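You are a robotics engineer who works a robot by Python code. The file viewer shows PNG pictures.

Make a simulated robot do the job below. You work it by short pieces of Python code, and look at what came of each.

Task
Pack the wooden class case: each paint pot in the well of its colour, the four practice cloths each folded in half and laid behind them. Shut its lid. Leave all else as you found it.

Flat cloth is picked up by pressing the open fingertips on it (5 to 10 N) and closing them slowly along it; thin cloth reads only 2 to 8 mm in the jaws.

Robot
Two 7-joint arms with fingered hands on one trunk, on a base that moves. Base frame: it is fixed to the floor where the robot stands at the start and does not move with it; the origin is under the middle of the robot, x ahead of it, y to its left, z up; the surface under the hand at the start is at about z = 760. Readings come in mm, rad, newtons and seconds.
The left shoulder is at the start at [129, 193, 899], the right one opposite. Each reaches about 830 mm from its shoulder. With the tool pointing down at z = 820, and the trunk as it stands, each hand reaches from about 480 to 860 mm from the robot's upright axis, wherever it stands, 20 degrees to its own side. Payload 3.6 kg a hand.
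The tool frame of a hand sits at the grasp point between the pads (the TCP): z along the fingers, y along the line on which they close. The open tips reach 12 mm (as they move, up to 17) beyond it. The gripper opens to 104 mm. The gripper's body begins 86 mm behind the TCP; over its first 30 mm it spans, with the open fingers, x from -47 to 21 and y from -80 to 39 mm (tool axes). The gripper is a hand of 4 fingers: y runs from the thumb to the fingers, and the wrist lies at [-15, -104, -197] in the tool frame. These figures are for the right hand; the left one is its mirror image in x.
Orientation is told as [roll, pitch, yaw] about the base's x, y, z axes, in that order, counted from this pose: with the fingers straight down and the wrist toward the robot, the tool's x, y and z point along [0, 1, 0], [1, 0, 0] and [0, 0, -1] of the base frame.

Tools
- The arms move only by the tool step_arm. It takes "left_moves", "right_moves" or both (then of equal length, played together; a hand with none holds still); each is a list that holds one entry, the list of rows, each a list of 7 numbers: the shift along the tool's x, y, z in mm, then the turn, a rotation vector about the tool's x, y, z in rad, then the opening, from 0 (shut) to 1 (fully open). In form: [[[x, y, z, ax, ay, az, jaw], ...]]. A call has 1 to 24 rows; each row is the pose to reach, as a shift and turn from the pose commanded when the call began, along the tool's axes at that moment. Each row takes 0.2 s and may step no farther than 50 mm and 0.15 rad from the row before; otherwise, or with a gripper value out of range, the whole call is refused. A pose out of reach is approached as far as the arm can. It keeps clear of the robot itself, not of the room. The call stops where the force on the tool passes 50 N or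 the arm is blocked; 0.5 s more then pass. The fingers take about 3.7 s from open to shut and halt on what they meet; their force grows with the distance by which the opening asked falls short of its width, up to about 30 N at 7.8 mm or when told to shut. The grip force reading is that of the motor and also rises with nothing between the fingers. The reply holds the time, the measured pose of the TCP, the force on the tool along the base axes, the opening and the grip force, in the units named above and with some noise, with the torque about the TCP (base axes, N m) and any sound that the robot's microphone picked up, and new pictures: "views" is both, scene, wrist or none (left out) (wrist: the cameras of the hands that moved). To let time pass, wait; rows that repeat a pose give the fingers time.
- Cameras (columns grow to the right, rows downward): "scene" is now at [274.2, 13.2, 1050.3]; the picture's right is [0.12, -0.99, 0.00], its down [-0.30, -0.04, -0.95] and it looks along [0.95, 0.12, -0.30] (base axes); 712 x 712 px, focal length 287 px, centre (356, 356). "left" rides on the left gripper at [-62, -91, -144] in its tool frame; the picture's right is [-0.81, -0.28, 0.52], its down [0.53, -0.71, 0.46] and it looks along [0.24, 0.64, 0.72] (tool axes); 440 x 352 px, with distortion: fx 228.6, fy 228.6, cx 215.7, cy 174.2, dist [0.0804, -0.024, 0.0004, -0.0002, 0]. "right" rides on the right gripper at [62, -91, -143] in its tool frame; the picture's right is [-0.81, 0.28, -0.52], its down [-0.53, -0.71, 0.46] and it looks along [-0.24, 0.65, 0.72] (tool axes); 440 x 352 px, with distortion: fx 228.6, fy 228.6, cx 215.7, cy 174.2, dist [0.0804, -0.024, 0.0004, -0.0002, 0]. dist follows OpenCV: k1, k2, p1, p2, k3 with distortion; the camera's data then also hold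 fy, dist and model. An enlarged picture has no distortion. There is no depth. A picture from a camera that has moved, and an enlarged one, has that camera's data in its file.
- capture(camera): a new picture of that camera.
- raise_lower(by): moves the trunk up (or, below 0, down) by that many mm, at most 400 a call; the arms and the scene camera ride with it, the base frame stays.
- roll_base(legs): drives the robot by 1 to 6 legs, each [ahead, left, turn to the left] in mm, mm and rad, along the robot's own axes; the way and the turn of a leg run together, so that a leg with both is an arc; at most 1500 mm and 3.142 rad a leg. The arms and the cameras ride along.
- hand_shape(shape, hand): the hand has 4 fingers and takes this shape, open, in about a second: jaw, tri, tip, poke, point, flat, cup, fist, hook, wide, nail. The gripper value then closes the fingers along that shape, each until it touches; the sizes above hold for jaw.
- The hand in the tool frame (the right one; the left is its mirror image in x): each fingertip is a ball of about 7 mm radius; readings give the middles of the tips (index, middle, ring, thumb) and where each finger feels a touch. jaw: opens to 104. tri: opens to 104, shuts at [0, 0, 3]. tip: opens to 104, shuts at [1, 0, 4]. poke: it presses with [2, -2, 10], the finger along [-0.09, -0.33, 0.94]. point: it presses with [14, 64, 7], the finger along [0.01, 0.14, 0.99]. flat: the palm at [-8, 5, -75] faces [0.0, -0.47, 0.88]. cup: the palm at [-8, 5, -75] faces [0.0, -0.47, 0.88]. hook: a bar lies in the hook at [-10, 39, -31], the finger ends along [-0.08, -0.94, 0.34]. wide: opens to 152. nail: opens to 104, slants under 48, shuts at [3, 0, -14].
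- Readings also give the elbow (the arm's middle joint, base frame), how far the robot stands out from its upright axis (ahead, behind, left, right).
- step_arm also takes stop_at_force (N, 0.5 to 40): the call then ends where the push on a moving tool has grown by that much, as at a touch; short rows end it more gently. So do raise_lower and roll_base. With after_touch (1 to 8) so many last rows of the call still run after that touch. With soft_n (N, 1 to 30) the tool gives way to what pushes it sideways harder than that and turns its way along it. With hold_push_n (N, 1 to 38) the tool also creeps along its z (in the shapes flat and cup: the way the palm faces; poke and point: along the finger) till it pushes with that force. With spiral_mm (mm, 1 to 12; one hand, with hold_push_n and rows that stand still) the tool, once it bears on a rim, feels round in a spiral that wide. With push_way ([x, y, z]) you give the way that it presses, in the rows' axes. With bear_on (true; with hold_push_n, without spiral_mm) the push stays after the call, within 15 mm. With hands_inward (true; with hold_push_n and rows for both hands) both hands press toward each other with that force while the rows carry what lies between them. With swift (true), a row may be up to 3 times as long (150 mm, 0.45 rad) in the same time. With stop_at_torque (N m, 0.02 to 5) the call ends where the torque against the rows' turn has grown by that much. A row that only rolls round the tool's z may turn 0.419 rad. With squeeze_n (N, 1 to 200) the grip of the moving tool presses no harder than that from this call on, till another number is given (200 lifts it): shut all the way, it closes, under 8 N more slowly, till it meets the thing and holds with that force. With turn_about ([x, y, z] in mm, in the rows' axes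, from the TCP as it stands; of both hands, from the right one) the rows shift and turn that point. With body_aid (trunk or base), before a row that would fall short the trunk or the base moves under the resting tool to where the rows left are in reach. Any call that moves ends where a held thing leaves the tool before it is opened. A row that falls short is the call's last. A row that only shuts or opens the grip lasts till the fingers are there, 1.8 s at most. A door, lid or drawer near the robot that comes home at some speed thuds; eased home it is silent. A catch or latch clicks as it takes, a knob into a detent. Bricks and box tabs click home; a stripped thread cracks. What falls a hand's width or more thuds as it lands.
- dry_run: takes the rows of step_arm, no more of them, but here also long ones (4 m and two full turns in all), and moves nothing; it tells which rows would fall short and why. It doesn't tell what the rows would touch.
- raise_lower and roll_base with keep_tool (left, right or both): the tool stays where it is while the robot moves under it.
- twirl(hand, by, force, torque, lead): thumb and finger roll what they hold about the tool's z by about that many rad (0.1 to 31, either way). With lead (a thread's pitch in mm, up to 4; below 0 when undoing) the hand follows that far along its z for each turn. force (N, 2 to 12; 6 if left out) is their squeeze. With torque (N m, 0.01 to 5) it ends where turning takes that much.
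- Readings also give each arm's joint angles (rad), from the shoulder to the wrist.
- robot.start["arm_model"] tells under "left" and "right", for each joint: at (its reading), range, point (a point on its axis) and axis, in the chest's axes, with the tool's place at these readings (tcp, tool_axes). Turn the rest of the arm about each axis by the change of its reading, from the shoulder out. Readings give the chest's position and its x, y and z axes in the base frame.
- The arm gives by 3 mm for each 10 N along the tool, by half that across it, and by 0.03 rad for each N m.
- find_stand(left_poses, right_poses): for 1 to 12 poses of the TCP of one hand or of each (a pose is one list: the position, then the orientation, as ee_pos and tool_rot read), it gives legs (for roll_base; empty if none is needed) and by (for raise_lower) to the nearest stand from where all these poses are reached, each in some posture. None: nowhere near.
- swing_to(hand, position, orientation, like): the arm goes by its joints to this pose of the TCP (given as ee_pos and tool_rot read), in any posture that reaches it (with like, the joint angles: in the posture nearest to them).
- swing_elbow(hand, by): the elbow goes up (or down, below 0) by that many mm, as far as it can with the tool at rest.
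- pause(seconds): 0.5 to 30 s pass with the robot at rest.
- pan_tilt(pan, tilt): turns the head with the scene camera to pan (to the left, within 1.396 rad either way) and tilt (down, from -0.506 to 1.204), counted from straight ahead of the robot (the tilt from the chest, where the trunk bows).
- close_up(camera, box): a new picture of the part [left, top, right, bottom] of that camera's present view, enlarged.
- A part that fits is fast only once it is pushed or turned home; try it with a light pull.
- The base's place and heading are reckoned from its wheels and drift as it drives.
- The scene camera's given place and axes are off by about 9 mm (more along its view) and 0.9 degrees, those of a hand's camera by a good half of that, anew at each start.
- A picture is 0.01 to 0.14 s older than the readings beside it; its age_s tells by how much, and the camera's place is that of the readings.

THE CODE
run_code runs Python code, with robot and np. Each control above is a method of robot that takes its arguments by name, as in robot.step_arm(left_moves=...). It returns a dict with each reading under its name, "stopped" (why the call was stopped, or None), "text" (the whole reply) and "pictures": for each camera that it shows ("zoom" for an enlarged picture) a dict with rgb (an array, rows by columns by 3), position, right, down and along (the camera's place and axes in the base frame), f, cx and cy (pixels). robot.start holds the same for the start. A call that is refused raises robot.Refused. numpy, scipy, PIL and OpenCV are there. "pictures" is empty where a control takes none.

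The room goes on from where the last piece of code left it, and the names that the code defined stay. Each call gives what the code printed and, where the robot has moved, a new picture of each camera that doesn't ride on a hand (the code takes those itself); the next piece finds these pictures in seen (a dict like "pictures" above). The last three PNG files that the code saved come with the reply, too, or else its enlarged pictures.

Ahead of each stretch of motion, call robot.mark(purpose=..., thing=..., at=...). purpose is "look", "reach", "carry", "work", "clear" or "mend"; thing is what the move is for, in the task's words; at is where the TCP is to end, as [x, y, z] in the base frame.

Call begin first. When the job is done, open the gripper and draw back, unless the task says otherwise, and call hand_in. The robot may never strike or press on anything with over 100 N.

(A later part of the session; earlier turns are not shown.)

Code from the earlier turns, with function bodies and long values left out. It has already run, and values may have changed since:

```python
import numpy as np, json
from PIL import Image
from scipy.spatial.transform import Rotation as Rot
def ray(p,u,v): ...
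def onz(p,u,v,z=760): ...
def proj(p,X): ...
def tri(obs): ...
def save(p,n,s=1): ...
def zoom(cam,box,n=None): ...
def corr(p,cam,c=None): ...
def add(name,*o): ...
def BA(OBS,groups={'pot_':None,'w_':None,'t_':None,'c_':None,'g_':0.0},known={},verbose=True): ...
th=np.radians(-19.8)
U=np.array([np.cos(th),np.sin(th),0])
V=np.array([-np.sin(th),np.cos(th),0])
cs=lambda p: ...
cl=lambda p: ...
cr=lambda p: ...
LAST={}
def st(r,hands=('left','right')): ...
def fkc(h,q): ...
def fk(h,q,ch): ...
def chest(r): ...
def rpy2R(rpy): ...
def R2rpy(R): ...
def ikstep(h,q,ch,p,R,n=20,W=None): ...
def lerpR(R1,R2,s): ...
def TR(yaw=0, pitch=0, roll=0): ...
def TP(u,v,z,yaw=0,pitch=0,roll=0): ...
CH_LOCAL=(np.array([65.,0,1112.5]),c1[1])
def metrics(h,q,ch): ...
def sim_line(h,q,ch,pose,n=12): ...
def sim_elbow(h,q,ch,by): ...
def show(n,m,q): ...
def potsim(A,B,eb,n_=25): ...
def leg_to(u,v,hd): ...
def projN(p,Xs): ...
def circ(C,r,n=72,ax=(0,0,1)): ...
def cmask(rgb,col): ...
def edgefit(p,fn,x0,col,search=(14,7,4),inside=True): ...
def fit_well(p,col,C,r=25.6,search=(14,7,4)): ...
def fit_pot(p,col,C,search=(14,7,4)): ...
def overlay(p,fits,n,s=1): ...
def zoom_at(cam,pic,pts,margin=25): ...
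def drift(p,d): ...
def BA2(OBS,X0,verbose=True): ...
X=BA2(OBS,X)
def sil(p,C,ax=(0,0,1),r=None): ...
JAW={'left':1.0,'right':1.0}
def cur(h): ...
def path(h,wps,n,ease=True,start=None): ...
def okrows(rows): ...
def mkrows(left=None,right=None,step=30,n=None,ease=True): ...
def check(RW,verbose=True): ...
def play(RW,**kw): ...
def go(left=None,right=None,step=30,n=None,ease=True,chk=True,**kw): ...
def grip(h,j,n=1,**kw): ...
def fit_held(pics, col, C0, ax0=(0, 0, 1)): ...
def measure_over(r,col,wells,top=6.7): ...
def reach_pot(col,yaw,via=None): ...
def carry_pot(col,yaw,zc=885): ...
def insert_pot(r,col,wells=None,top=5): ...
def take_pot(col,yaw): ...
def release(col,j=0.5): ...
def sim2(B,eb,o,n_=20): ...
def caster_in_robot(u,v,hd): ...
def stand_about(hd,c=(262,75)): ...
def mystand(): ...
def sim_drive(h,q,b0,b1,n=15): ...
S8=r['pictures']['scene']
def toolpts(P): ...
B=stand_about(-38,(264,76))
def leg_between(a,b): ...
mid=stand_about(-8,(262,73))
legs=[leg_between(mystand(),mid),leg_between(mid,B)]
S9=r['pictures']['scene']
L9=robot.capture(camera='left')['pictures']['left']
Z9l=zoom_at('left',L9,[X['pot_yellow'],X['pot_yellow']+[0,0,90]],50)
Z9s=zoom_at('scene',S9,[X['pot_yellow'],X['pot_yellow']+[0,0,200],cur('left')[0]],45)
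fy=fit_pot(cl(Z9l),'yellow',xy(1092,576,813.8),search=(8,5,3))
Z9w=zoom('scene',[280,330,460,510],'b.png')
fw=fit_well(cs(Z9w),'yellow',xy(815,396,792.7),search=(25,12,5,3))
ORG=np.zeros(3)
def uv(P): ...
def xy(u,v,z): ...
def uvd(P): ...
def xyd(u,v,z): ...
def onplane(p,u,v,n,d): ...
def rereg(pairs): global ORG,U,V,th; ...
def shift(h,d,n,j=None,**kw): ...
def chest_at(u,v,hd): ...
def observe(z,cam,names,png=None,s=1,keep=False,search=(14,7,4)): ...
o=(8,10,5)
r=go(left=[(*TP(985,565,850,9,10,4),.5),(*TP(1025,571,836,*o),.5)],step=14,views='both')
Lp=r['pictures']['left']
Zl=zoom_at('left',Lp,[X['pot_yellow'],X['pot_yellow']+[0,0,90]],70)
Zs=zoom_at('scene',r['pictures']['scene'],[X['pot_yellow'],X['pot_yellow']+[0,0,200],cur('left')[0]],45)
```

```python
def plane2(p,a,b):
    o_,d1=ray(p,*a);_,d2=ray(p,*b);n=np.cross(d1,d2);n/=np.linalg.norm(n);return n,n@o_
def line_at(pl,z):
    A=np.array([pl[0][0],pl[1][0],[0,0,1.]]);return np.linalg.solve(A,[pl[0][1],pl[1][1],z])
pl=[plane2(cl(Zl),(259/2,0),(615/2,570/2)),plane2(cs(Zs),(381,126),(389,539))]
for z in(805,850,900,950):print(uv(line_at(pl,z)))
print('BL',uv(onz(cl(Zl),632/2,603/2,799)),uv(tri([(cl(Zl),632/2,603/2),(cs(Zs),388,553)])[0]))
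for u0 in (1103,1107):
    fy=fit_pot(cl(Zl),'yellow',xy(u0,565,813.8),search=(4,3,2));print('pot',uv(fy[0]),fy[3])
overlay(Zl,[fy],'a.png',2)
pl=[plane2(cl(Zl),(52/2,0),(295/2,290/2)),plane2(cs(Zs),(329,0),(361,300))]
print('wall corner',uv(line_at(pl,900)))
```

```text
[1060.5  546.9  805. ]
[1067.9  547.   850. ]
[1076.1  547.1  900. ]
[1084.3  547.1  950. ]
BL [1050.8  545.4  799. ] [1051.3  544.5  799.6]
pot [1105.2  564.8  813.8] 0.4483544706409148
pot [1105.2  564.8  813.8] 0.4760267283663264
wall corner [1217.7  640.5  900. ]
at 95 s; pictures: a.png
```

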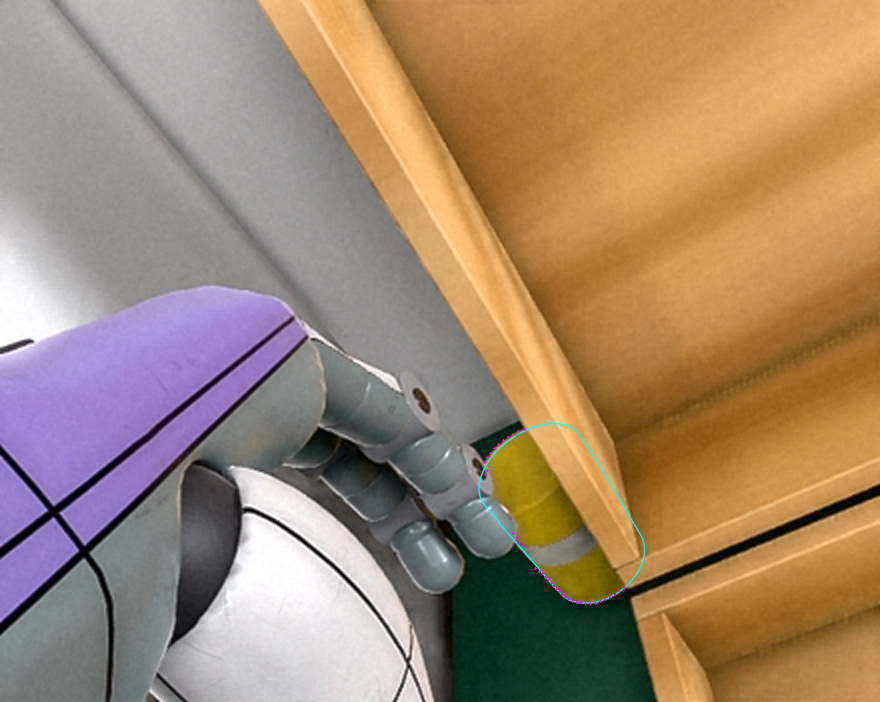

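```python
r=go(left=[(*TP(1080,571,835,*o),.5),(*TP(1103,570,829,*o),.5),(*TP(1105,568.3,806.5,*o),.5)],n=12,ease=False,stop_at_force=4,views='both')
Lp=r['pictures']['left'];X['pot_yellow']=xy(1105.3,565.2,813.8)
Zl=zoom_at('left',Lp,[X['pot_yellow']],75);oy=observe(Zl,'left',['pot_yellow'],'a.png',2,search=(8,5,3))
Zs=zoom_at('scene',r['pictures']['scene'],[X['pot_yellow'],X['pot_yellow']+[0,0,160]],40);save(Zs,'b.png')
```

```text
left[12]     wall     8 tab    60 lim 0.57@4 err 0.0 elbow [692. 482. 989.] [1.05, 1.06, 0.36, 0.61, 0.82, -0.83, -0.19]
dry: ['every row is in reach']
left joints allow a turn about the tool's z of : [0.0, -1.047]
stops so far : 1
left uvz [1105.2  568.1  807.3] rot [-0.091, -0.174, -0.166] F [0.0, -0.3, 0.5] open 52.0 grip 0.1 elbow [692.2 482.4 989. ] q [1.052, 1.061, 0.374, 0.613, 0.81, -0.829, -0.19]
t 99.8 base uv [268.7 221.8] head -38.5 chest [357.3, 62.3, 1113.2] [0.4599, -0.7069, -0.5373]
left pot_yellow [1106.   565.3  813.8] d [0.7 0.1] res 0.67 n 19
at 100 s; pictures: scene, a.png, b.png
```

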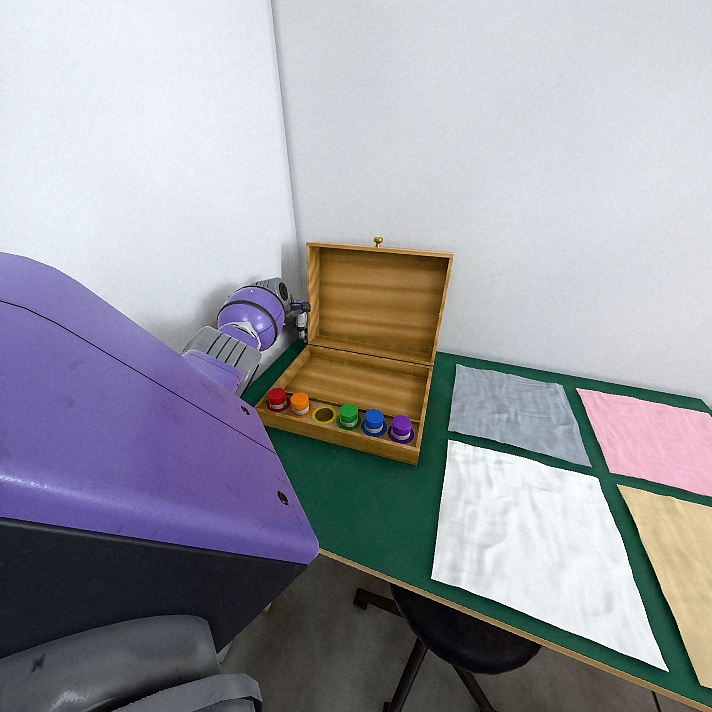

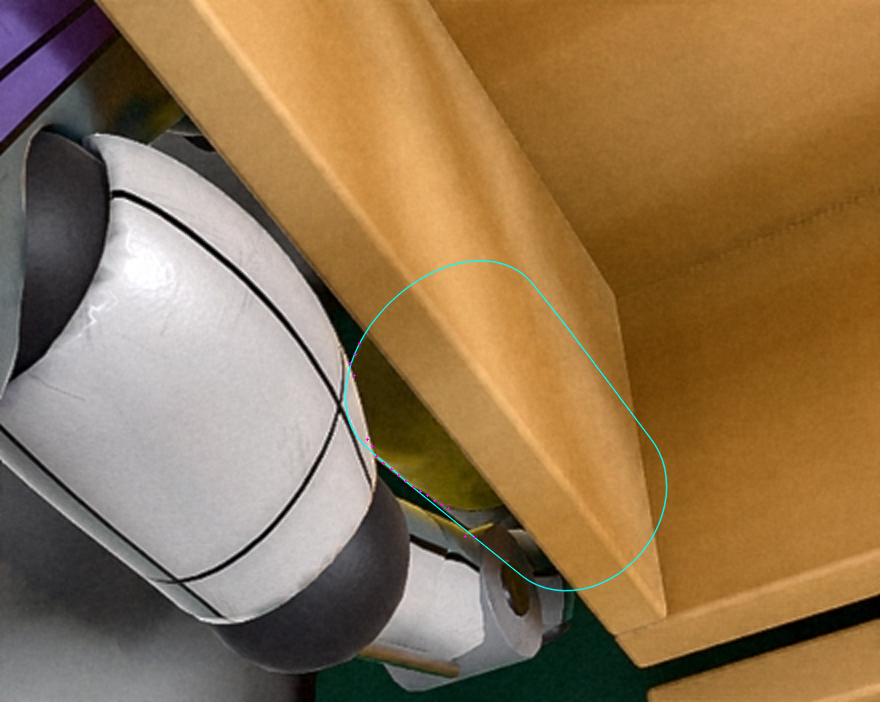

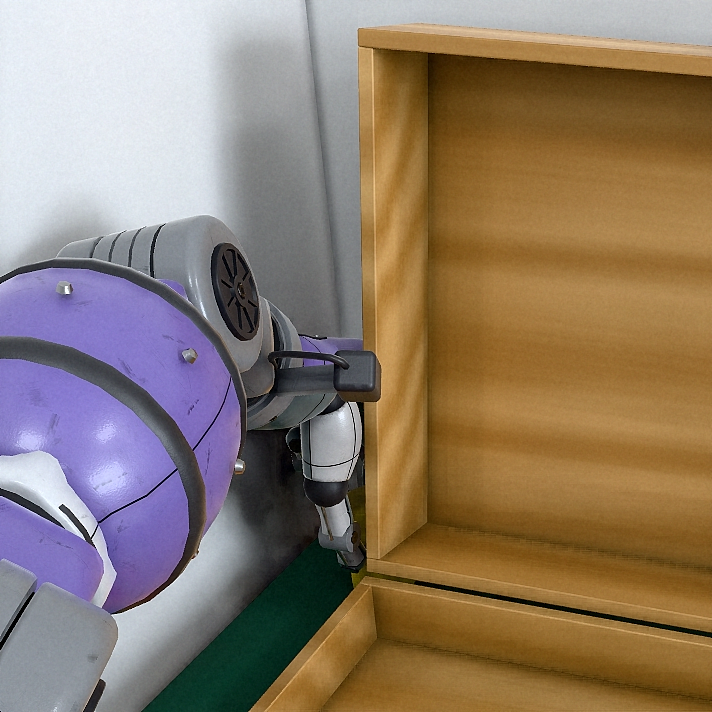

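```python
r=grip('left',0,1,squeeze_n=12)
assert 22<r['left_opening']<36 and sum(t is not None for t in r['left_touch'])>=3
robot.mark(purpose='carry',thing='yellow paint pot',at=xy(960,553,880).tolist())
r=go(left=[(*TP(1102,571,818,*o),0),(*TP(1060,572,828,*o),0),(*TP(1010,570,848,*o),0),(*TP(965,556,880,9,10,3),0)],step=13,views='both')
save(r['pictures']['left'],'a.png',2)
```

```text
left_mean force : [-0.01, -0.23, 0.47]
left_touch : [[-6.4, 18.2, 3.4], [6.9, 15.1, 3.1], None, [-0.5, -18.1, 3.5]]
right_mean force : [0.06, -0.1, -0.11]
left joints allow a turn about the tool's z of : [0.0, -1.047]
stops so far : 1
left uvz [1105.   568.3  806.9] rot [-0.091, -0.174, -0.166] F [0.0, -0.2, 0.4] open 29.6 grip 9.1 elbow [692.2 482.4 989. ] q [1.051, 1.061, 0.374, 0.611, 0.81, -0.829, -0.19]
t 101.5 base uv [268.7 221.8] head -38.5 chest [357.3, 62.3, 1113.2] [0.4599, -0.7069, -0.5374]
left[13]     wall     6 tab    48 lim 0.61@4 err 0.0 elbow [568. 549. 923.] [0.23, 0.86, 1.06, 1.66, 0.72, -1.3, 0.21]
dry: ['every row is in reach']
left_touch : [[-7.0, 18.1, 2.6], [6.6, 15.4, 3.0], None, [-1.1, -19.7, 2.6]]
left joints allow a turn about the tool's z of : [1.396, -2.618]
stops so far : 1
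left uvz [965.2 555.9 880. ] rot [-0.059, -0.182, -0.15] F [0.2, -0.2, -0.5] open 30.0 grip 12.2 elbow [569.1 544.6 919. ] q [0.253, 0.843, 1.065, 1.665, 0.705, -1.306, 0.199]
t 104.5 base uv [268.7 221.8] head -38.5 chest [357.2, 62.2, 1113.2] [0.4599, -0.7069, -0.5374]
at 104 s; pictures: scene, a.png
```

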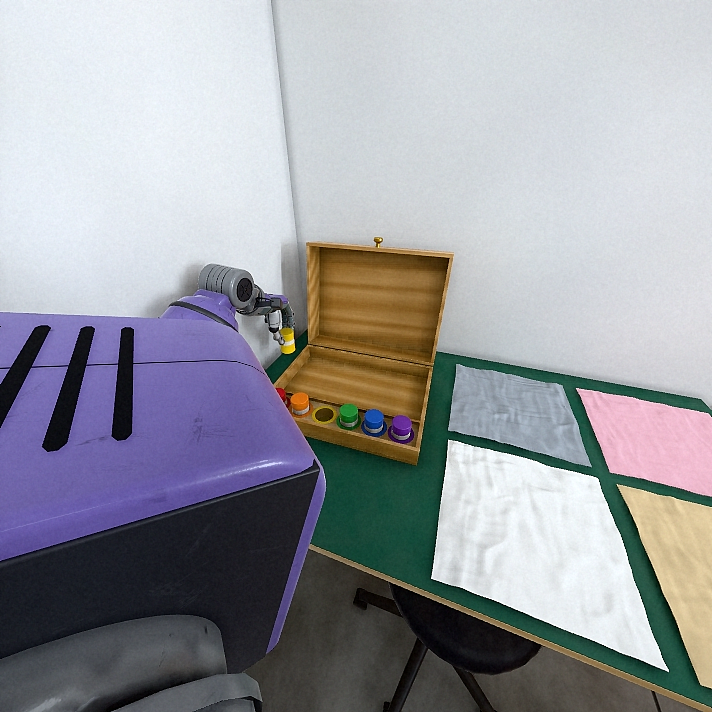

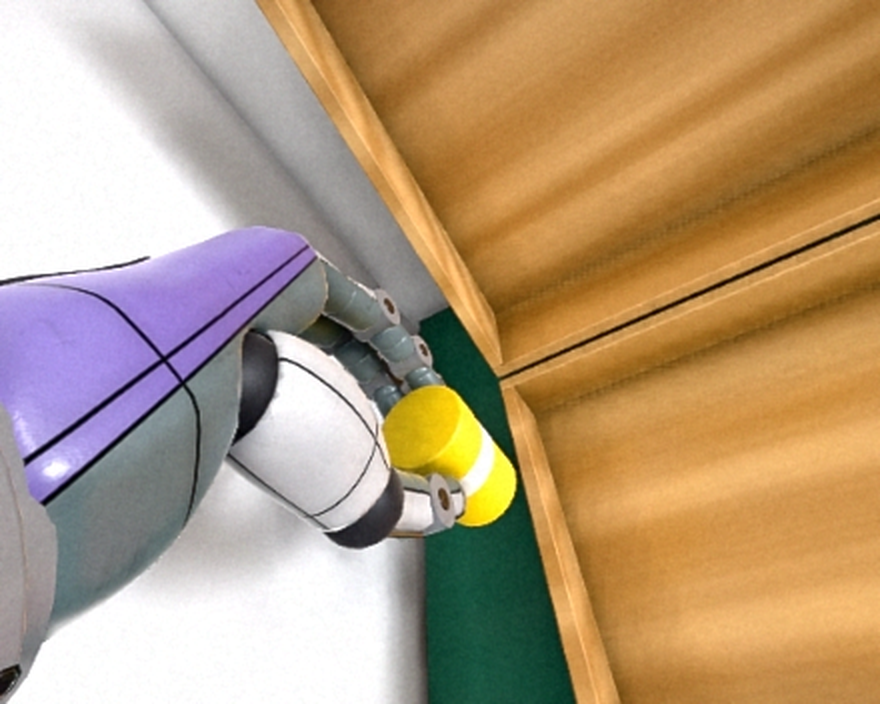

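```python
S_C=(258,150,8)
q,ch,m=sim_drive('left',np.array(LAST['left_joint angles']),mystand(),S_C,30);show('drive',m,q)
seqL=[('well',TP(825,390,880,5,8,3)),('in',TP(825,390,813,5,8,3)),('up',TP(825,380,870,0)),('white',TP(752,110,800)),('pinch',TP(752,110,770)),('lift',TP(770,110,950)),('over',TP(1025,473,950,2,20)),('touch',TP(1025,473,880,2,20)),('lay',TP(905,470,800,2,20))]
for nm,ps in seqL:
    q,m=sim_line('left',q,ch,ps,25);show(nm,m,q)
for eb in (0,-110):
    print('right',eb);q=np.array(LAST['right_joint angles'])
    if eb:q=sim_elbow('right',q,ch,eb)
    for nm,ps in [('white',TP(752,-100,800)),('pinch',TP(752,-100,770)),('lift',TP(770,-100,950)),('over',TP(1032,263,950,2,20)),('touch',TP(1032,263,880,2,20)),('lay',TP(912,260,800,2,20))]:
        q,m=sim_line('right',q,ch,ps,25);show(nm,m,q)
def arc_clear(a,lg):
    pos=np.array(a[:2],float);h=np.radians(a[2]);out=[]
    for i in range(100):
        pos+=np.array([[np.cos(h),-np.sin(h)],[np.sin(h),np.cos(h)]])@np.array(lg[:2])/100;h+=lg[2]/100
        if i%20==19: out.append(caster_in_robot(*pos,np.degrees(h)).round().tolist())
    return out
lg=leg_between(mystand(),S_C);print(lg,arc_clear(mystand(),lg))
```

```text
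drive        wall   -11 tab    45 lim 0.71@6 err 0.0 elbow [552. 514. 981.] [1.61, 0.45, -0.39, 0.97, 0.6, -1.08, 0.08]
well         wall    35 tab    78 lim 0.45@6 err 0.1 elbow [482. 517. 897.] [1.23, 0.5, -0.44, 1.95, 0.45, -1.55, 0.55]
in           wall    53 tab    61 lim 0.46@6 err 0.0 elbow [453. 514. 873.] [1.09, 0.51, -0.47, 1.89, 0.37, -1.38, 0.56]
up           wall    56 tab    63 lim 0.37@6 err 0.0 elbow [505. 509. 911.] [1.32, 0.47, -0.5, 1.83, 0.54, -1.64, 0.46]
white        wall    66 tab    31 lim 0.24@6 err 0.0 elbow [517. 347. 865.] [1.22, -0.03, -0.99, 1.8, 0.04, -1.77, 0.88]
pinch        wall   218 tab    32 lim 0.24@6 err 0.0 elbow [507. 352. 856.] [1.18, -0.01, -1.01, 1.76, 0.02, -1.69, 0.9]
lift         wall   219 tab    28 lim 0.00@6 err 9.9 elbow [593. 337. 964.] [1.62, -0.1, -0.89, 1.78, 0.34, -2.01, 0.94]
over         wall    81 tab    81 lim 0.03@6 err 0.0 elbow [ 582.  486. 1015.] [1.76, 0.36, -0.58, 0.94, 0.61, -0.95, 0.14]
touch        wall    84 tab   107 lim 0.75@2 err 0.0 elbow [573. 481. 985.] [1.66, 0.35, -0.59, 0.89, 0.59, -0.81, 0.13]
lay          wall    31 tab    48 lim 0.76@2 err 0.1 elbow [460. 539. 898.] [1.18, 0.6, -0.52, 1.55, 0.44, -0.88, 0.4]
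right 0
white        wall   606 tab   137 lim 0.26@4 err 0.1 elbow [ 468. -325. 1085.] [1.95, 1.46, -1.77, 2.25, 0.67, -0.99, 1.24]
pinch        wall   606 tab   107 lim 0.27@4 err 0.0 elbow [ 477. -321. 1077.] [1.89, 1.43, -1.81, 2.2, 0.57, -0.94, 1.32]
lift         wall   606 tab   114 lim 0.24@4 err 0.0 elbow [ 470. -325. 1110.] [2.25, 1.46, -1.52, 2.24, 1.16, -1.3, 0.96]
over         wall   348 tab   222 lim 0.29@4 err 0.0 elbow [ 674.   26. 1102.] [2.14, 0.05, -1.59, 0.86, 0.7, -1.02, 1.18]
touch        wall   348 tab   167 lim 0.43@2 err 0.0 elbow [ 671.   32. 1067.] [2.03, 0.03, -1.64, 0.81, 0.6, -0.93, 1.27]
lay          wall   348 tab    90 lim 0.45@2 err 0.1 elbow [ 670.  -29. 1026.] [1.91, 0.23, -1.74, 1.44, 0.33, -1.26, 1.67]
right -110
white        wall   606 tab   130 lim 0.26@4 err 0.0 elbow [ 454. -325. 1046.] [0.95, 1.41, -0.7, 2.25, 0.68, -1.08, 1.11]
pinch        wall   606 tab   107 lim 0.27@4 err 0.0 elbow [ 455. -321. 1031.] [0.91, 1.37, -0.73, 2.2, 0.59, -1.04, 1.13]
lift         wall   606 tab   114 lim 0.24@4 err 0.0 elbow [ 479. -319. 1062.] [1.31, 1.36, -0.5, 2.24, 1.1, -1.46, 0.89]
over         wall   348 tab   115 lim 0.29@4 err 0.0 elbow [ 666.   41. 1045.] [1.91, -0.01, -1.01, 0.86, 0.26, -1.14, 0.91]
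touch        wall   348 tab   133 lim 0.38@2 err 0.0 elbow [ 658.   43. 1013.] [1.81, -0.02, -1.06, 0.81, 0.19, -1.03, 0.99]
lay          wall   348 tab    46 lim 0.40@2 err 0.1 elbow [625. -22. 926.] [1.5, 0.18, -1.16, 1.44, -0.02, -1.33, 1.23]
[8.871511319463071, -74.13996582321072, 0.8123476942382623] [[275.0, 54.0], [279.0, 24.0], [279.0, -6.0], [274.0, -36.0], [264.0, -65.0]]
at 104 s; pictures: none, as the robot has not moved
```

```python
S_C=(258,135,10);mid=(252,135,-18)
q,ch,m1=sim_drive('left',np.array(LAST['left_joint angles']),mystand(),mid,20);show('drive',m1,q)
q,ch,m2=sim_drive('left',q,mid,S_C,20);show('drive',m2,q)
legs=[leg_between(mystand(),mid),leg_between(mid,S_C)];print(legs,arc_clear(mystand(),legs[0]),arc_clear(mid,legs[1]))
assert min(m1[0],m2[0])>3 and max(m1[3],m2[3])<1
robot.mark(purpose='carry',thing='yellow paint pot',at=xy(825,390,815).tolist())
r=st(robot.roll_base(legs=legs,keep_tool='left'))
r=robot.pan_tilt(pan=0.0,tilt=0.72);S10=r['pictures']['scene'];st(r,('left',))
Z10=zoom_at('scene',S10,[xy(790,190,799),xy(790,540,799),xy(1060,540,799),xy(1060,190,799)],15);save(Z10,'a.png')
```

```text
drive        wall    18 tab    44 lim 0.71@6 err 0.0 elbow [553. 527. 973.] [0.95, 1.05, 0.15, 1.28, 0.84, -1.09, 0.16]
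drive        wall    27 tab    93 lim 0.81@2 err 0.0 elbow [553. 497. 992.] [1.66, 0.41, -0.4, 0.86, 0.61, -1.04, 0.02]
[[26.59432399796594, -84.83483708996492, 0.35856208871973655], [6.045361372546203, 0.42273284782860093, 0.4886921905584123]] [[266.0, 81.0], [266.0, 79.0], [266.0, 77.0], [267.0, 75.0], [267.0, 73.0]] [[271.0, 47.0], [273.0, 20.0], [273.0, -7.0], [269.0, -34.0], [264.0, -60.0]]
left_touch : [[-8.0, 18.5, 2.6], [5.4, 16.4, 3.3], None, [-2.7, -18.3, 2.6]]
stops so far : 1
left uvz [965.9 555.7 879.2] rot [-0.058, -0.178, -0.152] F [0.4, -0.3, -0.4] open 30.4 grip 12.4 elbow [549.5 495.9 993. ] q [1.662, 0.396, -0.386, 0.857, 0.6, -1.045, 0.01]
right uvz [831.9 -36.4 929.7] rot [-0.003, -0.002, -0.412] F [0.4, 0.0, 0.0] open 103.6 grip 0.1 elbow [ 567.  -282.6 1114. ] q [2.217, 1.159, -1.581, 2.07, 1.021, -1.372, 1.227]
t 112.4 base uv [256.9 134.2] head 10.2 chest [350.1, 29.0, 1113.2] [0.8344, -0.1216, -0.5376]
left_touch : [[-7.8, 18.0, 3.1], [6.0, 16.2, 3.5], None, [-2.2, -18.0, 3.1]]
stops so far : 1
left uvz [965.7 556.  879.4] rot [-0.058, -0.178, -0.152] F [0.2, -0.2, -0.5] open 30.4 grip 11.5 elbow [549.5 495.9 993. ] q [1.662, 0.398, -0.386, 0.857, 0.6, -1.045, 0.01]
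t 114.1 base uv [256.9 134.2] head 10.2 chest [349.9, 29.0, 1113.2] [0.8345, -0.1216, -0.5374]
at 114 s; pictures: scene, a.png
```

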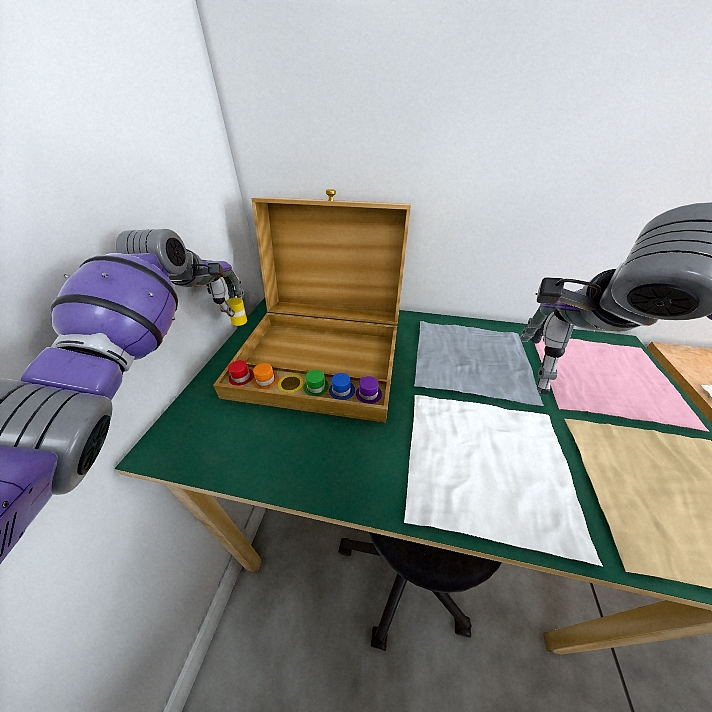

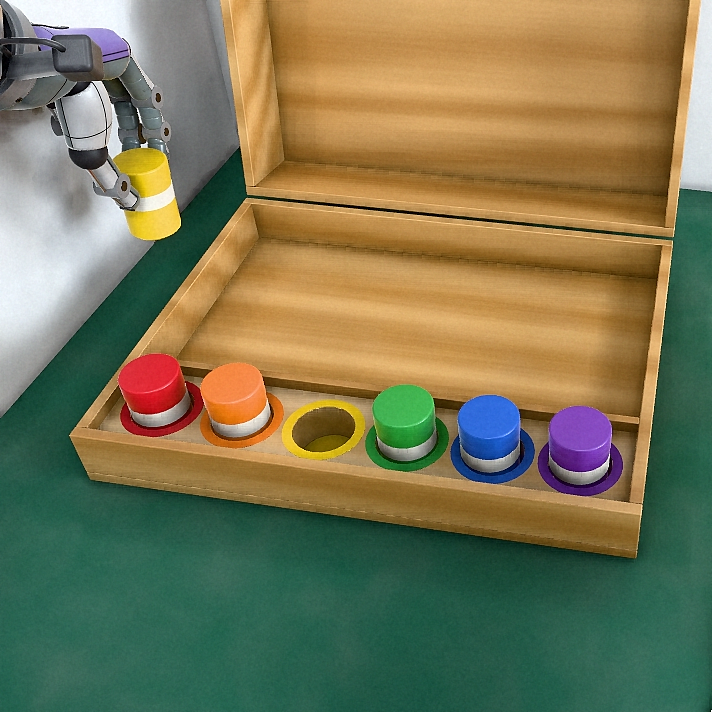

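```python
CASE=dict(FL=(782.5,536.4),FR=(794,185.1),BR=(1061.6,194.6),BL=(1051.3,546.5))
q=cs(Z10);px=dict(FL=(70,435),FR=(641,515),BR=(673,241),BL=(245,198))
prs=[(CASE[k],uv(onz(q,*px[k],799))) for k in CASE]
fw=fit_well(q,'yellow',onz(q,324,429,792.7),search=(8,5,3));prs.append(((825,389.7),uv(fw[0])));print(prs)
rereg(prs);X['w_yellow']=fw[0];print(uv(fw[0]),mystand())
def measure_held(Lp,Sp,col,top=6.5):
    p,R=cur('left');C0=p+[0,0,top]
    zl=zoom_at('left',Lp,[C0,C0-[0,0,54]],45);zs=zoom_at('scene',Sp,[C0,C0-[0,0,54]],28)
    C,ax,B,F,e=fit_held([cl(zl),cs(zs)],col,C0)
    print('held top',uv(C),'bottom',uv(B),'tilt deg',np.degrees(uvd(ax)[:2]),'res',round(e,2),'tcp',uv(p))
    overlay(zl,[F[0]],'a.png',2);overlay(zs,[F[1]],'b.png');return C,ax,B
C,ax,B=measure_held(robot.capture(camera='left')['pictures']['left'],S10,'yellow')
```

```text
[((782.5, 536.4), array([791.2, 528.6, 799. ])), ((794, 185.1), array([794.9, 179.2, 799. ])), ((1061.6, 194.6), array([1064.4,  182.6,  799. ])), ((1051.3, 546.5), array([1059.9,  533.4,  799. ])), ((825, 389.7), array([830.7, 381.5, 792.7]))]
turn -1.14 res [[0.0, -0.8], [-0.8, 1.3], [1.0, 0.5], [-0.2, -0.7], [-0.0, -0.3]]
[825.  389.4 792.7] (np.float64(256.2198154257515), np.float64(130.71992595381306), np.float64(11.352984185243841))
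held top [958.8 563.1 885.9] bottom [957.  564.7 831.9] tilt deg [ 1.9 -1.7] res 0.52 tcp [956.5 566.5 879.4]
at 114 s; pictures: a.png, b.png
```

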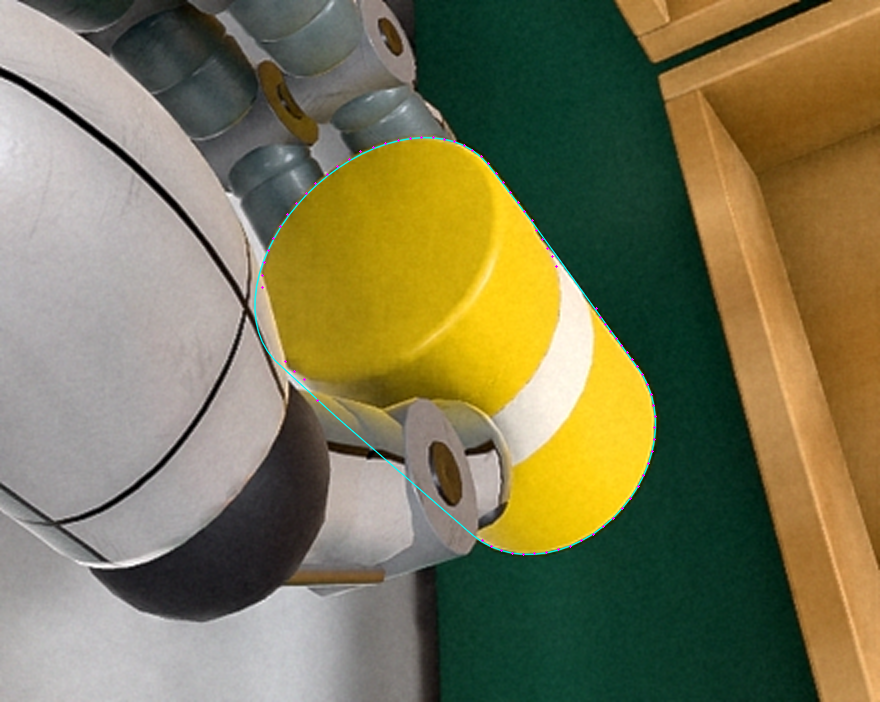

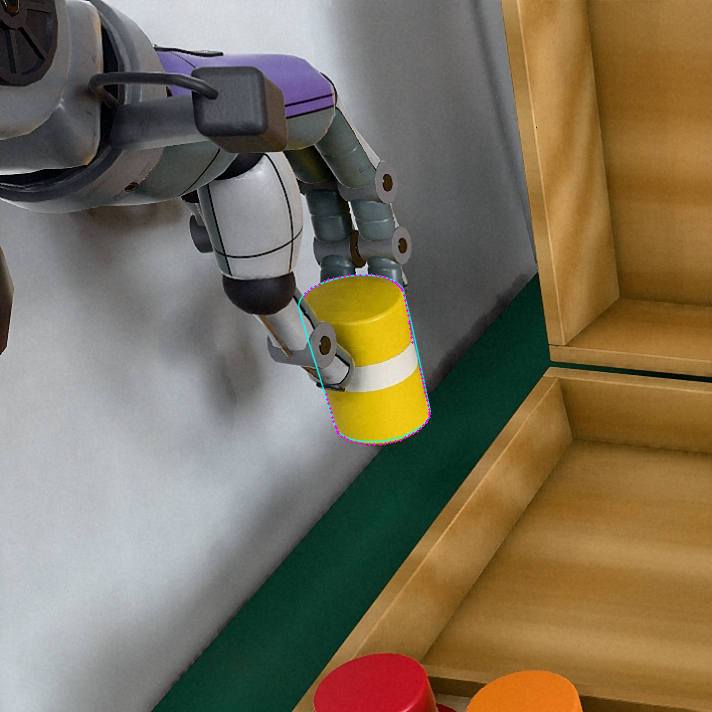

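```python
o=(4,10,4.5);p,R=cur('left');Bt=(B-p)@R
tg=X['w_yellow']+[0,0,10]-TR(*o)@Bt;tu=uv(tg);print(tu)
robot.mark(purpose='carry',thing='yellow paint pot',at=(tg-[0,0,33]).tolist())
r=go(left=[(*TP(890,470,886,7,10,4),0),(*TP(tu[0]+8,tu[1]+8,882,*o),0),(tg,TR(*o),0)],step=22,views='both')
C,ax,B=measure_held(r['pictures']['left'],r['pictures']['scene'],'yellow')
z=zoom_at('left',r['pictures']['left'],[X['w_yellow']],60);ow=observe(z,'left',['w_yellow'],'c.png',2)
d=ow['w_yellow']-B;print(uvd(d))
```

```text
[824.8 392.3 850.1]
left[11]     wall    34 tab    80 lim 0.55@6 err 0.0 elbow [450. 499. 882.] [1.16, 0.46, -0.43, 1.87, 0.44, -1.39, 0.47]
dry: ['every row is in reach']
left_touch : [[-8.0, 18.2, 2.9], [5.9, 16.1, 3.2], None, [-1.1, -18.2, 3.3]]
left joints allow a turn about the tool's z of : [3.142, -1.92]
stops so far : 1
left uvz [824.7 392.2 849.5] rot [-0.079, -0.178, -0.257] F [0.5, -0.2, -0.3] open 30.2 grip 12.0 elbow [449. 496. 880.] q [1.155, 0.456, -0.422, 1.873, 0.431, -1.395, 0.459]
t 116.7 base uv [256.2 130.7] head 11.4 chest [349.9, 29.1, 1113.2] [0.8345, -0.1216, -0.5374]
held top [824.4 388.1 858.1] bottom [823.7 389.4 804.1] tilt deg [ 0.7 -1.3] res 0.45 tcp [824.7 392.2 849.5]
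left w_yellow [825.1 388.9 792.7] d [ 0.2 -0.4] res 0.24 n 61
[  1.4  -0.4 -11.4]
at 117 s; pictures: scene, a.png, b.png, c.png
```

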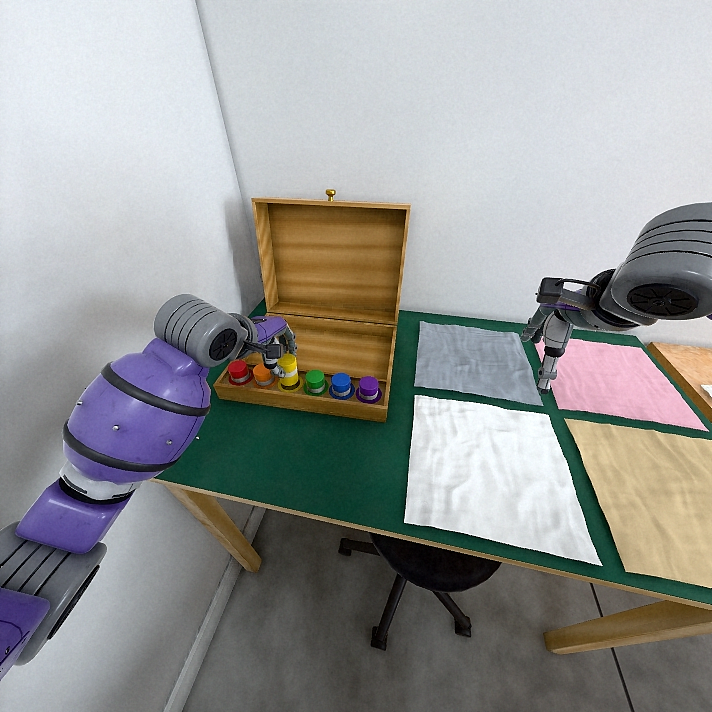

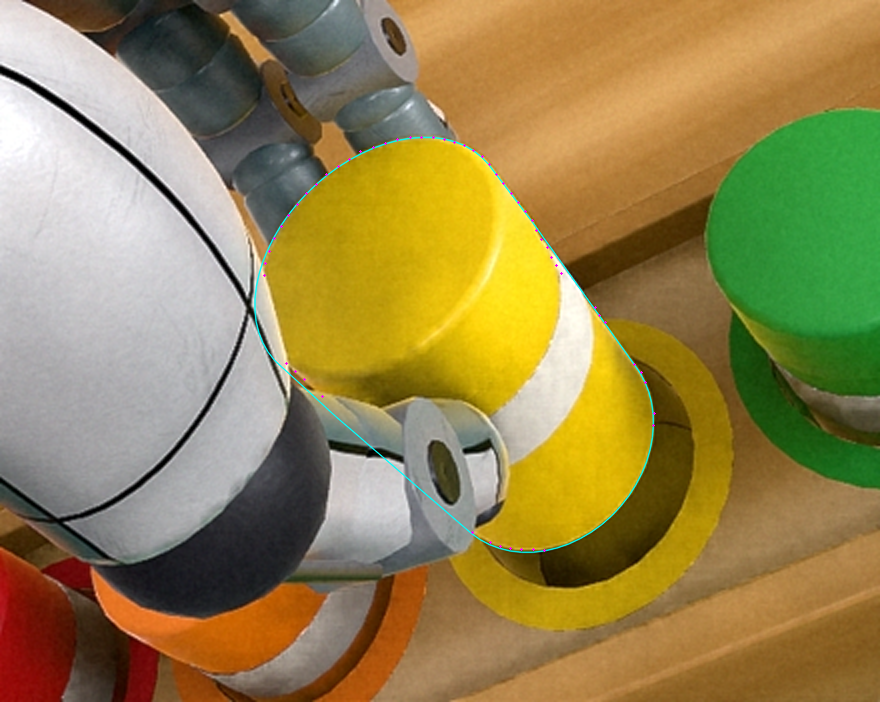

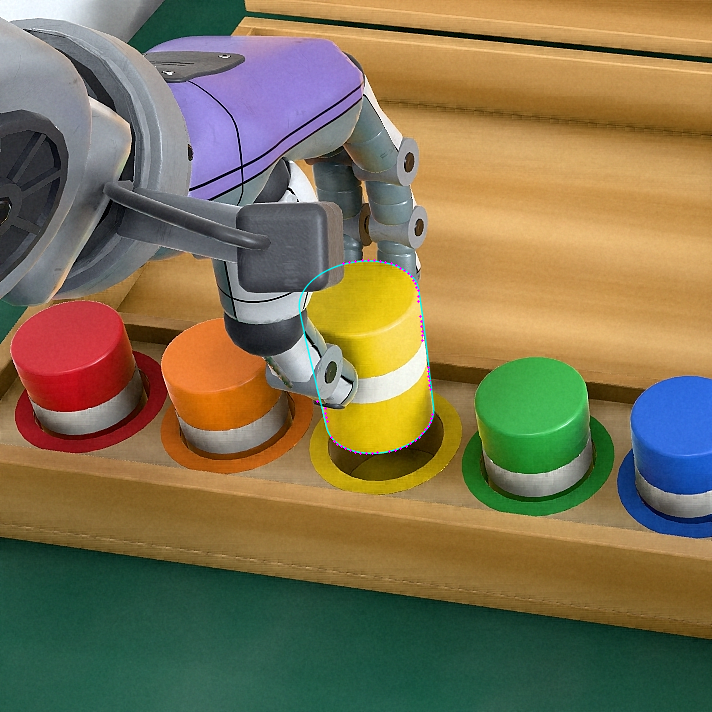

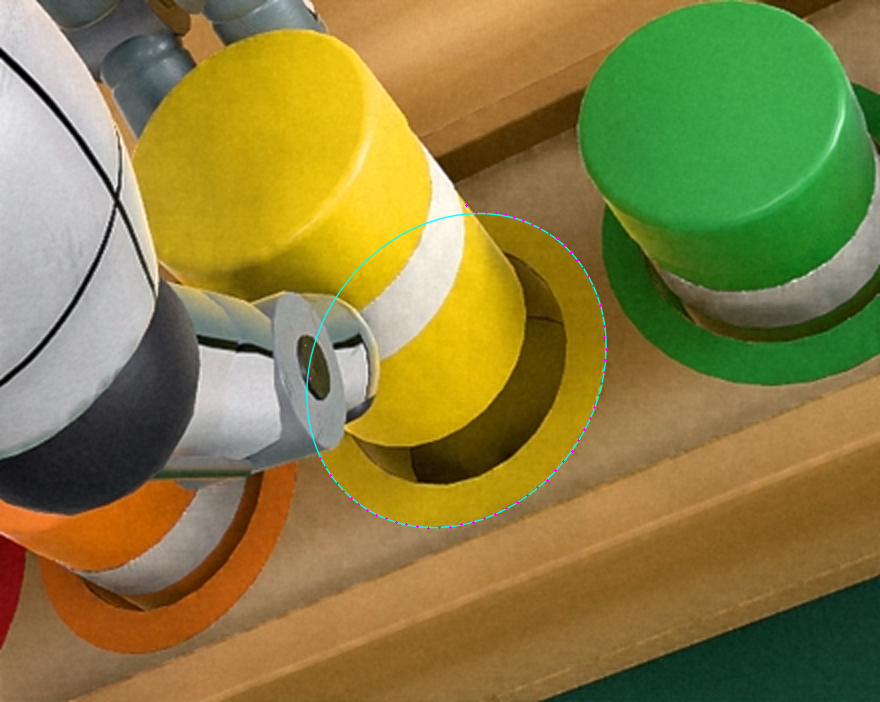

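```python
p,R=cur('left');dd=xyd(0.9,-0.3,0)
r=go(left=[(p+dd-[0,0,6],R,0),(p+dd-[0,0,32],R,0)],n=7,ease=False,chk=False,stop_at_force=4)
assert cur('left')[0][2]<820
release('yellow',0.41)
p,R=cur('left')
robot.mark(purpose='clear',thing='yellow paint pot',at=xy(810,350,880).tolist())
r=go(left=[(p+[0,0,28],R,.43),(*TP(808,345,875,2,4,1),.43)],step=16,views='both')
S11=r['pictures']['scene']
save(zoom_at('scene',S11,[xy(790,190,799),xy(790,540,799)],15),'a.png')
Zw=zoom('scene',[385,350,625,590],'b.png')
```

```text
left_touch : [[-7.5, 17.4, 3.1], [6.2, 16.3, 2.3], None, [-1.0, -18.9, 2.8]]
left joints allow a turn about the tool's z of : [2.618, -2.094]
stops so far : 1
left uvz [825.2 391.2 817.6] rot [-0.079, -0.178, -0.257] F [0.3, -0.3, -0.3] open 30.8 grip 11.8 elbow [436.7 491.6 869. ] q [1.098, 0.449, -0.435, 1.838, 0.398, -1.311, 0.454]
t 118.5 base uv [256.2 130.7] head 11.4 chest [349.9, 29.0, 1113.2] [0.8345, -0.1216, -0.5374]
left joints allow a turn about the tool's z of : [2.618, -2.094]
stops so far : 1
left uvz [825.8 391.6 822.6] rot [-0.079, -0.178, -0.257] F [0.2, -0.3, 0.2] open 42.4 grip 0.0 elbow [438.6 492.3 870. ] q [1.107, 0.45, -0.433, 1.841, 0.401, -1.323, 0.452]
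t 120.4 base uv [256.2 130.7] head 11.4 chest [349.8, 29.0, 1113.2] [0.8345, -0.1216, -0.5373]
left[6]      wall    75 tab    71 lim 0.36@6 err 0.0 elbow [486. 476. 895.] [1.28, 0.37, -0.52, 1.91, 0.42, -1.65, 0.49]
dry: ['every row is in reach']
left joints allow a turn about the tool's z of : [2.618, -1.396]
stops so far : 1
left uvz [807.3 344.5 874.9] rot [-0.016, -0.065, -0.307] F [0.4, -0.2, 0.1] open 44.4 grip 0.1 elbow [486.1 475.2 895. ] q [1.279, 0.367, -0.517, 1.906, 0.424, -1.653, 0.49]
t 122.1 base uv [256.2 130.7] head 11.4 chest [349.8, 29.1, 1113.2] [0.8345, -0.1216, -0.5373]
at 122 s; pictures: scene, a.png, b.png
```

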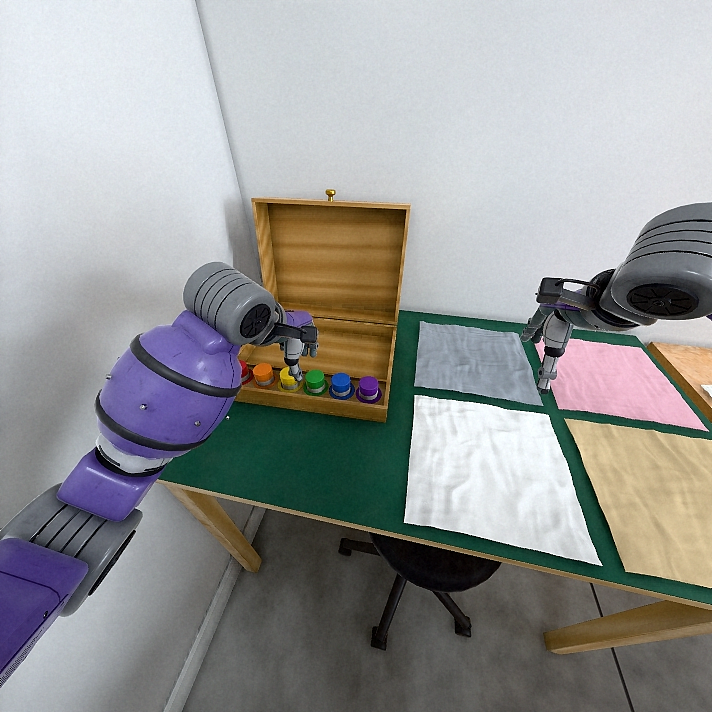

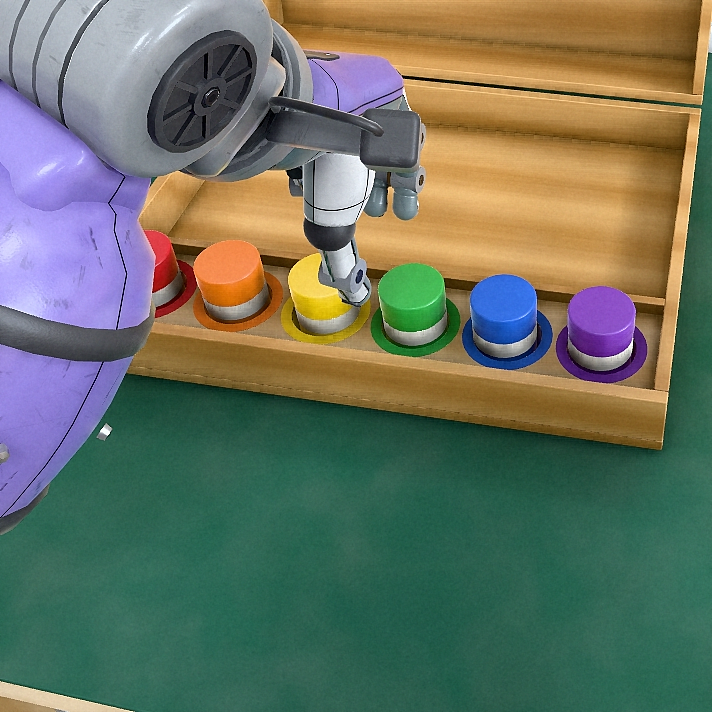

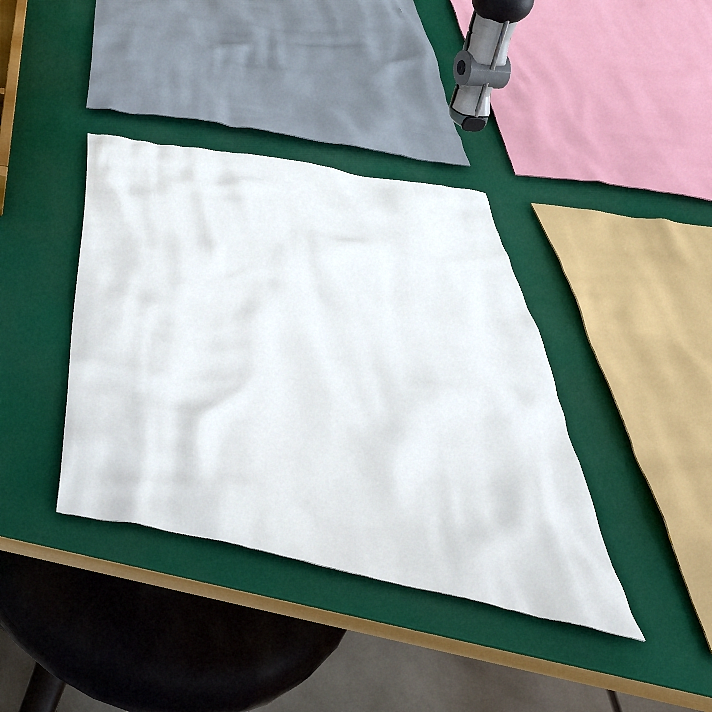

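```python
def cloth_frame(q,px,z=762):
    P=np.array([uv(onz(q,*a,z)) for a in px])  # near-left, near-right, far-right, far-left
    ml=(P[0]+P[3])/2;mr=(P[1]+P[2])/2;c=P.mean(0);d=(ml-mr);w=np.linalg.norm(d);d/=w;yaw=np.degrees(np.arctan2(-d[0],d[1]))
    print(P.round(1).tolist(),'centre',c,'width',round(w,1),'depth',round(np.linalg.norm((P[3]+P[2]-P[0]-P[1])/2),1),'yaw',round(yaw,1))
    return c,d,yaw
cW,dW,yW=cloth_frame(cs(Zw),[(57,512),(644,640),(485,193),(88,133)])
HS=105
def pair(c,z,yaw,pitch=0,hs=None,j=None):
    hs=hs or HS;d=np.array([-np.sin(np.radians(yaw)),np.cos(np.radians(yaw))]);out={}
    for h,s_ in(('left',1),('right',-1)):
        a=np.array(c[:2])+s_*hs*d;out[h]=TP(a[0],a[1],z,yaw,pitch)+(() if j is None else (j,))
    return out
def simpair(seq,ch,q0=None):
    Q={}
    for h in('left','right'):
        q=np.array(LAST[h+'_joint angles']) if q0 is None else q0[h];print(h)
        for nm,ps in seq:
            q,m=sim_line(h,q,ch,ps[h],20);show(nm,m,q)
        Q[h]=q
    return Q
CV=lambda u:370.6+(u-1056)*0.0365
seq=[('above',pair(cW,850,yW)),('pinch',pair(cW,770,yW)),('lift',pair(cW,900,yW,5)),('lift2',pair(cW+[40,40,0],960,yW,15)),('over',pair((1020,CV(1020)),950,2,20)),('touch',pair((1020,CV(1020)),880,2,20)),('lay',pair((900,CV(900)),800,2,20))]
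Q=simpair(seq,chest(LAST))
```

```text
[[621.3, 137.4, 762.0], [622.6, -124.2, 762.0], [874.1, -125.4, 762.0], [872.9, 135.8, 762.0]] centre [747.7   5.9 762. ] width 261.4 depth 251.6 yaw 0.3
left
above        wall   100 tab    40 lim 0.13@6 err 0.0 elbow [519. 329. 882.] [1.29, -0.09, -0.93, 1.84, 0.09, -1.87, 0.81]
pinch        wall   227 tab    40 lim 0.14@6 err 0.0 elbow [488. 343. 855.] [1.17, -0.02, -1.01, 1.76, 0.02, -1.66, 0.86]
lift         wall   228 tab    40 lim 0.06@6 err 0.1 elbow [534. 324. 898.] [1.35, -0.12, -0.92, 1.92, 0.06, -1.95, 0.8]
lift2        wall   217 tab    41 lim 0.06@6 err 0.0 elbow [551. 353. 920.] [1.45, -0.04, -0.83, 1.97, 0.07, -1.88, 0.74]
over         wall    99 tab    51 lim 0.17@6 err 0.0 elbow [ 573.  459. 1019.] [1.78, 0.25, -0.47, 0.83, 0.56, -0.94, 0.0]
touch        wall    99 tab   114 lim 0.64@2 err 0.0 elbow [565. 453. 990.] [1.68, 0.24, -0.47, 0.78, 0.56, -0.8, -0.02]
lay          wall    69 tab    41 lim 0.66@2 err 0.1 elbow [449. 501. 884.] [1.17, 0.47, -0.41, 1.49, 0.45, -0.9, 0.21]
right
above        wall   618 tab   187 lim 0.17@4 err 0.0 elbow [ 468. -339. 1096.] [2.06, 1.55, -1.7, 2.35, 0.82, -1.11, 1.19]
pinch        wall   618 tab   107 lim 0.17@4 err 0.1 elbow [ 489. -331. 1081.] [1.9, 1.47, -1.84, 2.25, 0.53, -0.97, 1.38]
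lift         wall   618 tab   113 lim 0.09@4 err 0.1 elbow [ 451. -344. 1101.] [2.13, 1.61, -1.62, 2.43, 0.86, -1.18, 1.16]
lift2        wall   618 tab   220 lim 0.08@4 err 0.0 elbow [ 497. -328. 1107.] [2.2, 1.45, -1.55, 2.42, 0.78, -1.29, 1.27]
over         wall   346 tab   221 lim 0.13@4 err 0.0 elbow [ 681.   15. 1101.] [2.14, 0.11, -1.58, 0.92, 0.66, -1.08, 1.22]
touch        wall   346 tab   167 lim 0.49@2 err 0.0 elbow [ 677.   21. 1066.] [2.03, 0.09, -1.63, 0.88, 0.57, -0.99, 1.32]
lay          wall   347 tab    90 lim 0.51@2 err 0.1 elbow [ 675.  -33. 1023.] [1.89, 0.26, -1.73, 1.46, 0.32, -1.31, 1.69]
at 122 s; pictures: none, as the robot has not moved
```

```python
def both(*stages): return {h:[s_[h] for s_ in stages] for h in('left','right')}
P1=pair(cW,782,yW,j=.42)
robot.mark(purpose='reach',thing='white practice cloth',at=P1['left'][0].tolist())
r=st(robot.hand_shape(shape='jaw',hand='left'),('left',));JAW['left']=1.0
r=go(left=[(*TP(775,190,865,1,1),.6),pair(cW,825,yW,j=.45)['left'],P1['left']],right=[(*TP(785,-85,870,3,0),.6),pair(cW,825,yW,j=.45)['right'],P1['right']],step=22,views='both')
print(r['left_fingertips'],r['right_fingertips'])
def wrists(r,n='a.png'): Image.fromarray(np.hstack([r['pictures']['left']['rgb'],r['pictures']['right']['rgb']])).resize((1320,528),Image.LANCZOS).save(n)
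wrists(r)
```

```text
stops so far : 1
left uvz [807.6 345.  874.9] rot [-0.017, -0.065, -0.307] F [0.4, -0.1, 0.2] open 103.6 grip 0.0 elbow [486.1 475.2 895. ] q [1.279, 0.367, -0.515, 1.906, 0.424, -1.653, 0.49]
t 123.0 base uv [256.2 130.7] head 11.4 chest [349.8, 29.0, 1113.2] [0.8345, -0.1216, -0.5374]
left[14]     wall   102 tab    40 lim 0.16@6 err 0.0 elbow [493. 342. 858.] [1.19, -0.03, -1.0, 1.78, 0.03, -1.7, 0.85]
right[14]    wall   618 tab   119 lim 0.19@4 err 0.0 elbow [ 485. -333. 1083.] [1.92, 1.48, -1.81, 2.27, 0.57, -0.99, 1.35]
dry: ['every row is in reach']
left joints allow a turn about the tool's z of : [2.793, -1.571]
right joints allow a turn about the tool's z of : [1.92, -0.524]
stops so far : 1
left uvz [747.6 111.3 782.5] rot [0.002, -0.005, -0.339] F [0.3, -0.4, 0.1] open 43.6 grip 0.0 elbow [537.9 386.4 909. ] q [1.443, 0.093, -1.265, 1.78, 0.284, -1.648, 1.154]
right uvz [748.1 -99.2 781.4] rot [0.0, 0.002, -0.333] F [0.2, 0.2, -0.1] open 44.2 grip 0.0 elbow [ 484.2 -333.3 1083. ] q [1.878, 1.484, -1.777, 2.267, 0.574, -0.983, 1.339]
t 126.4 base uv [256.2 130.7] head 11.4 chest [349.8, 29.0, 1113.4] [0.8346, -0.1216, -0.5372]
[[-6.2, 29.7, 4.4], [10.6, 28.1, 4.5], [27.2, 29.9, 0.1], [0.0, -28.8, 3.2]] [[5.9, 29.6, 4.2], [-10.5, 29.4, 3.4], [-26.6, 30.7, -0.4], [-0.2, -29.6, 3.3]]
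at 126 s; pictures: scene, a.png
```

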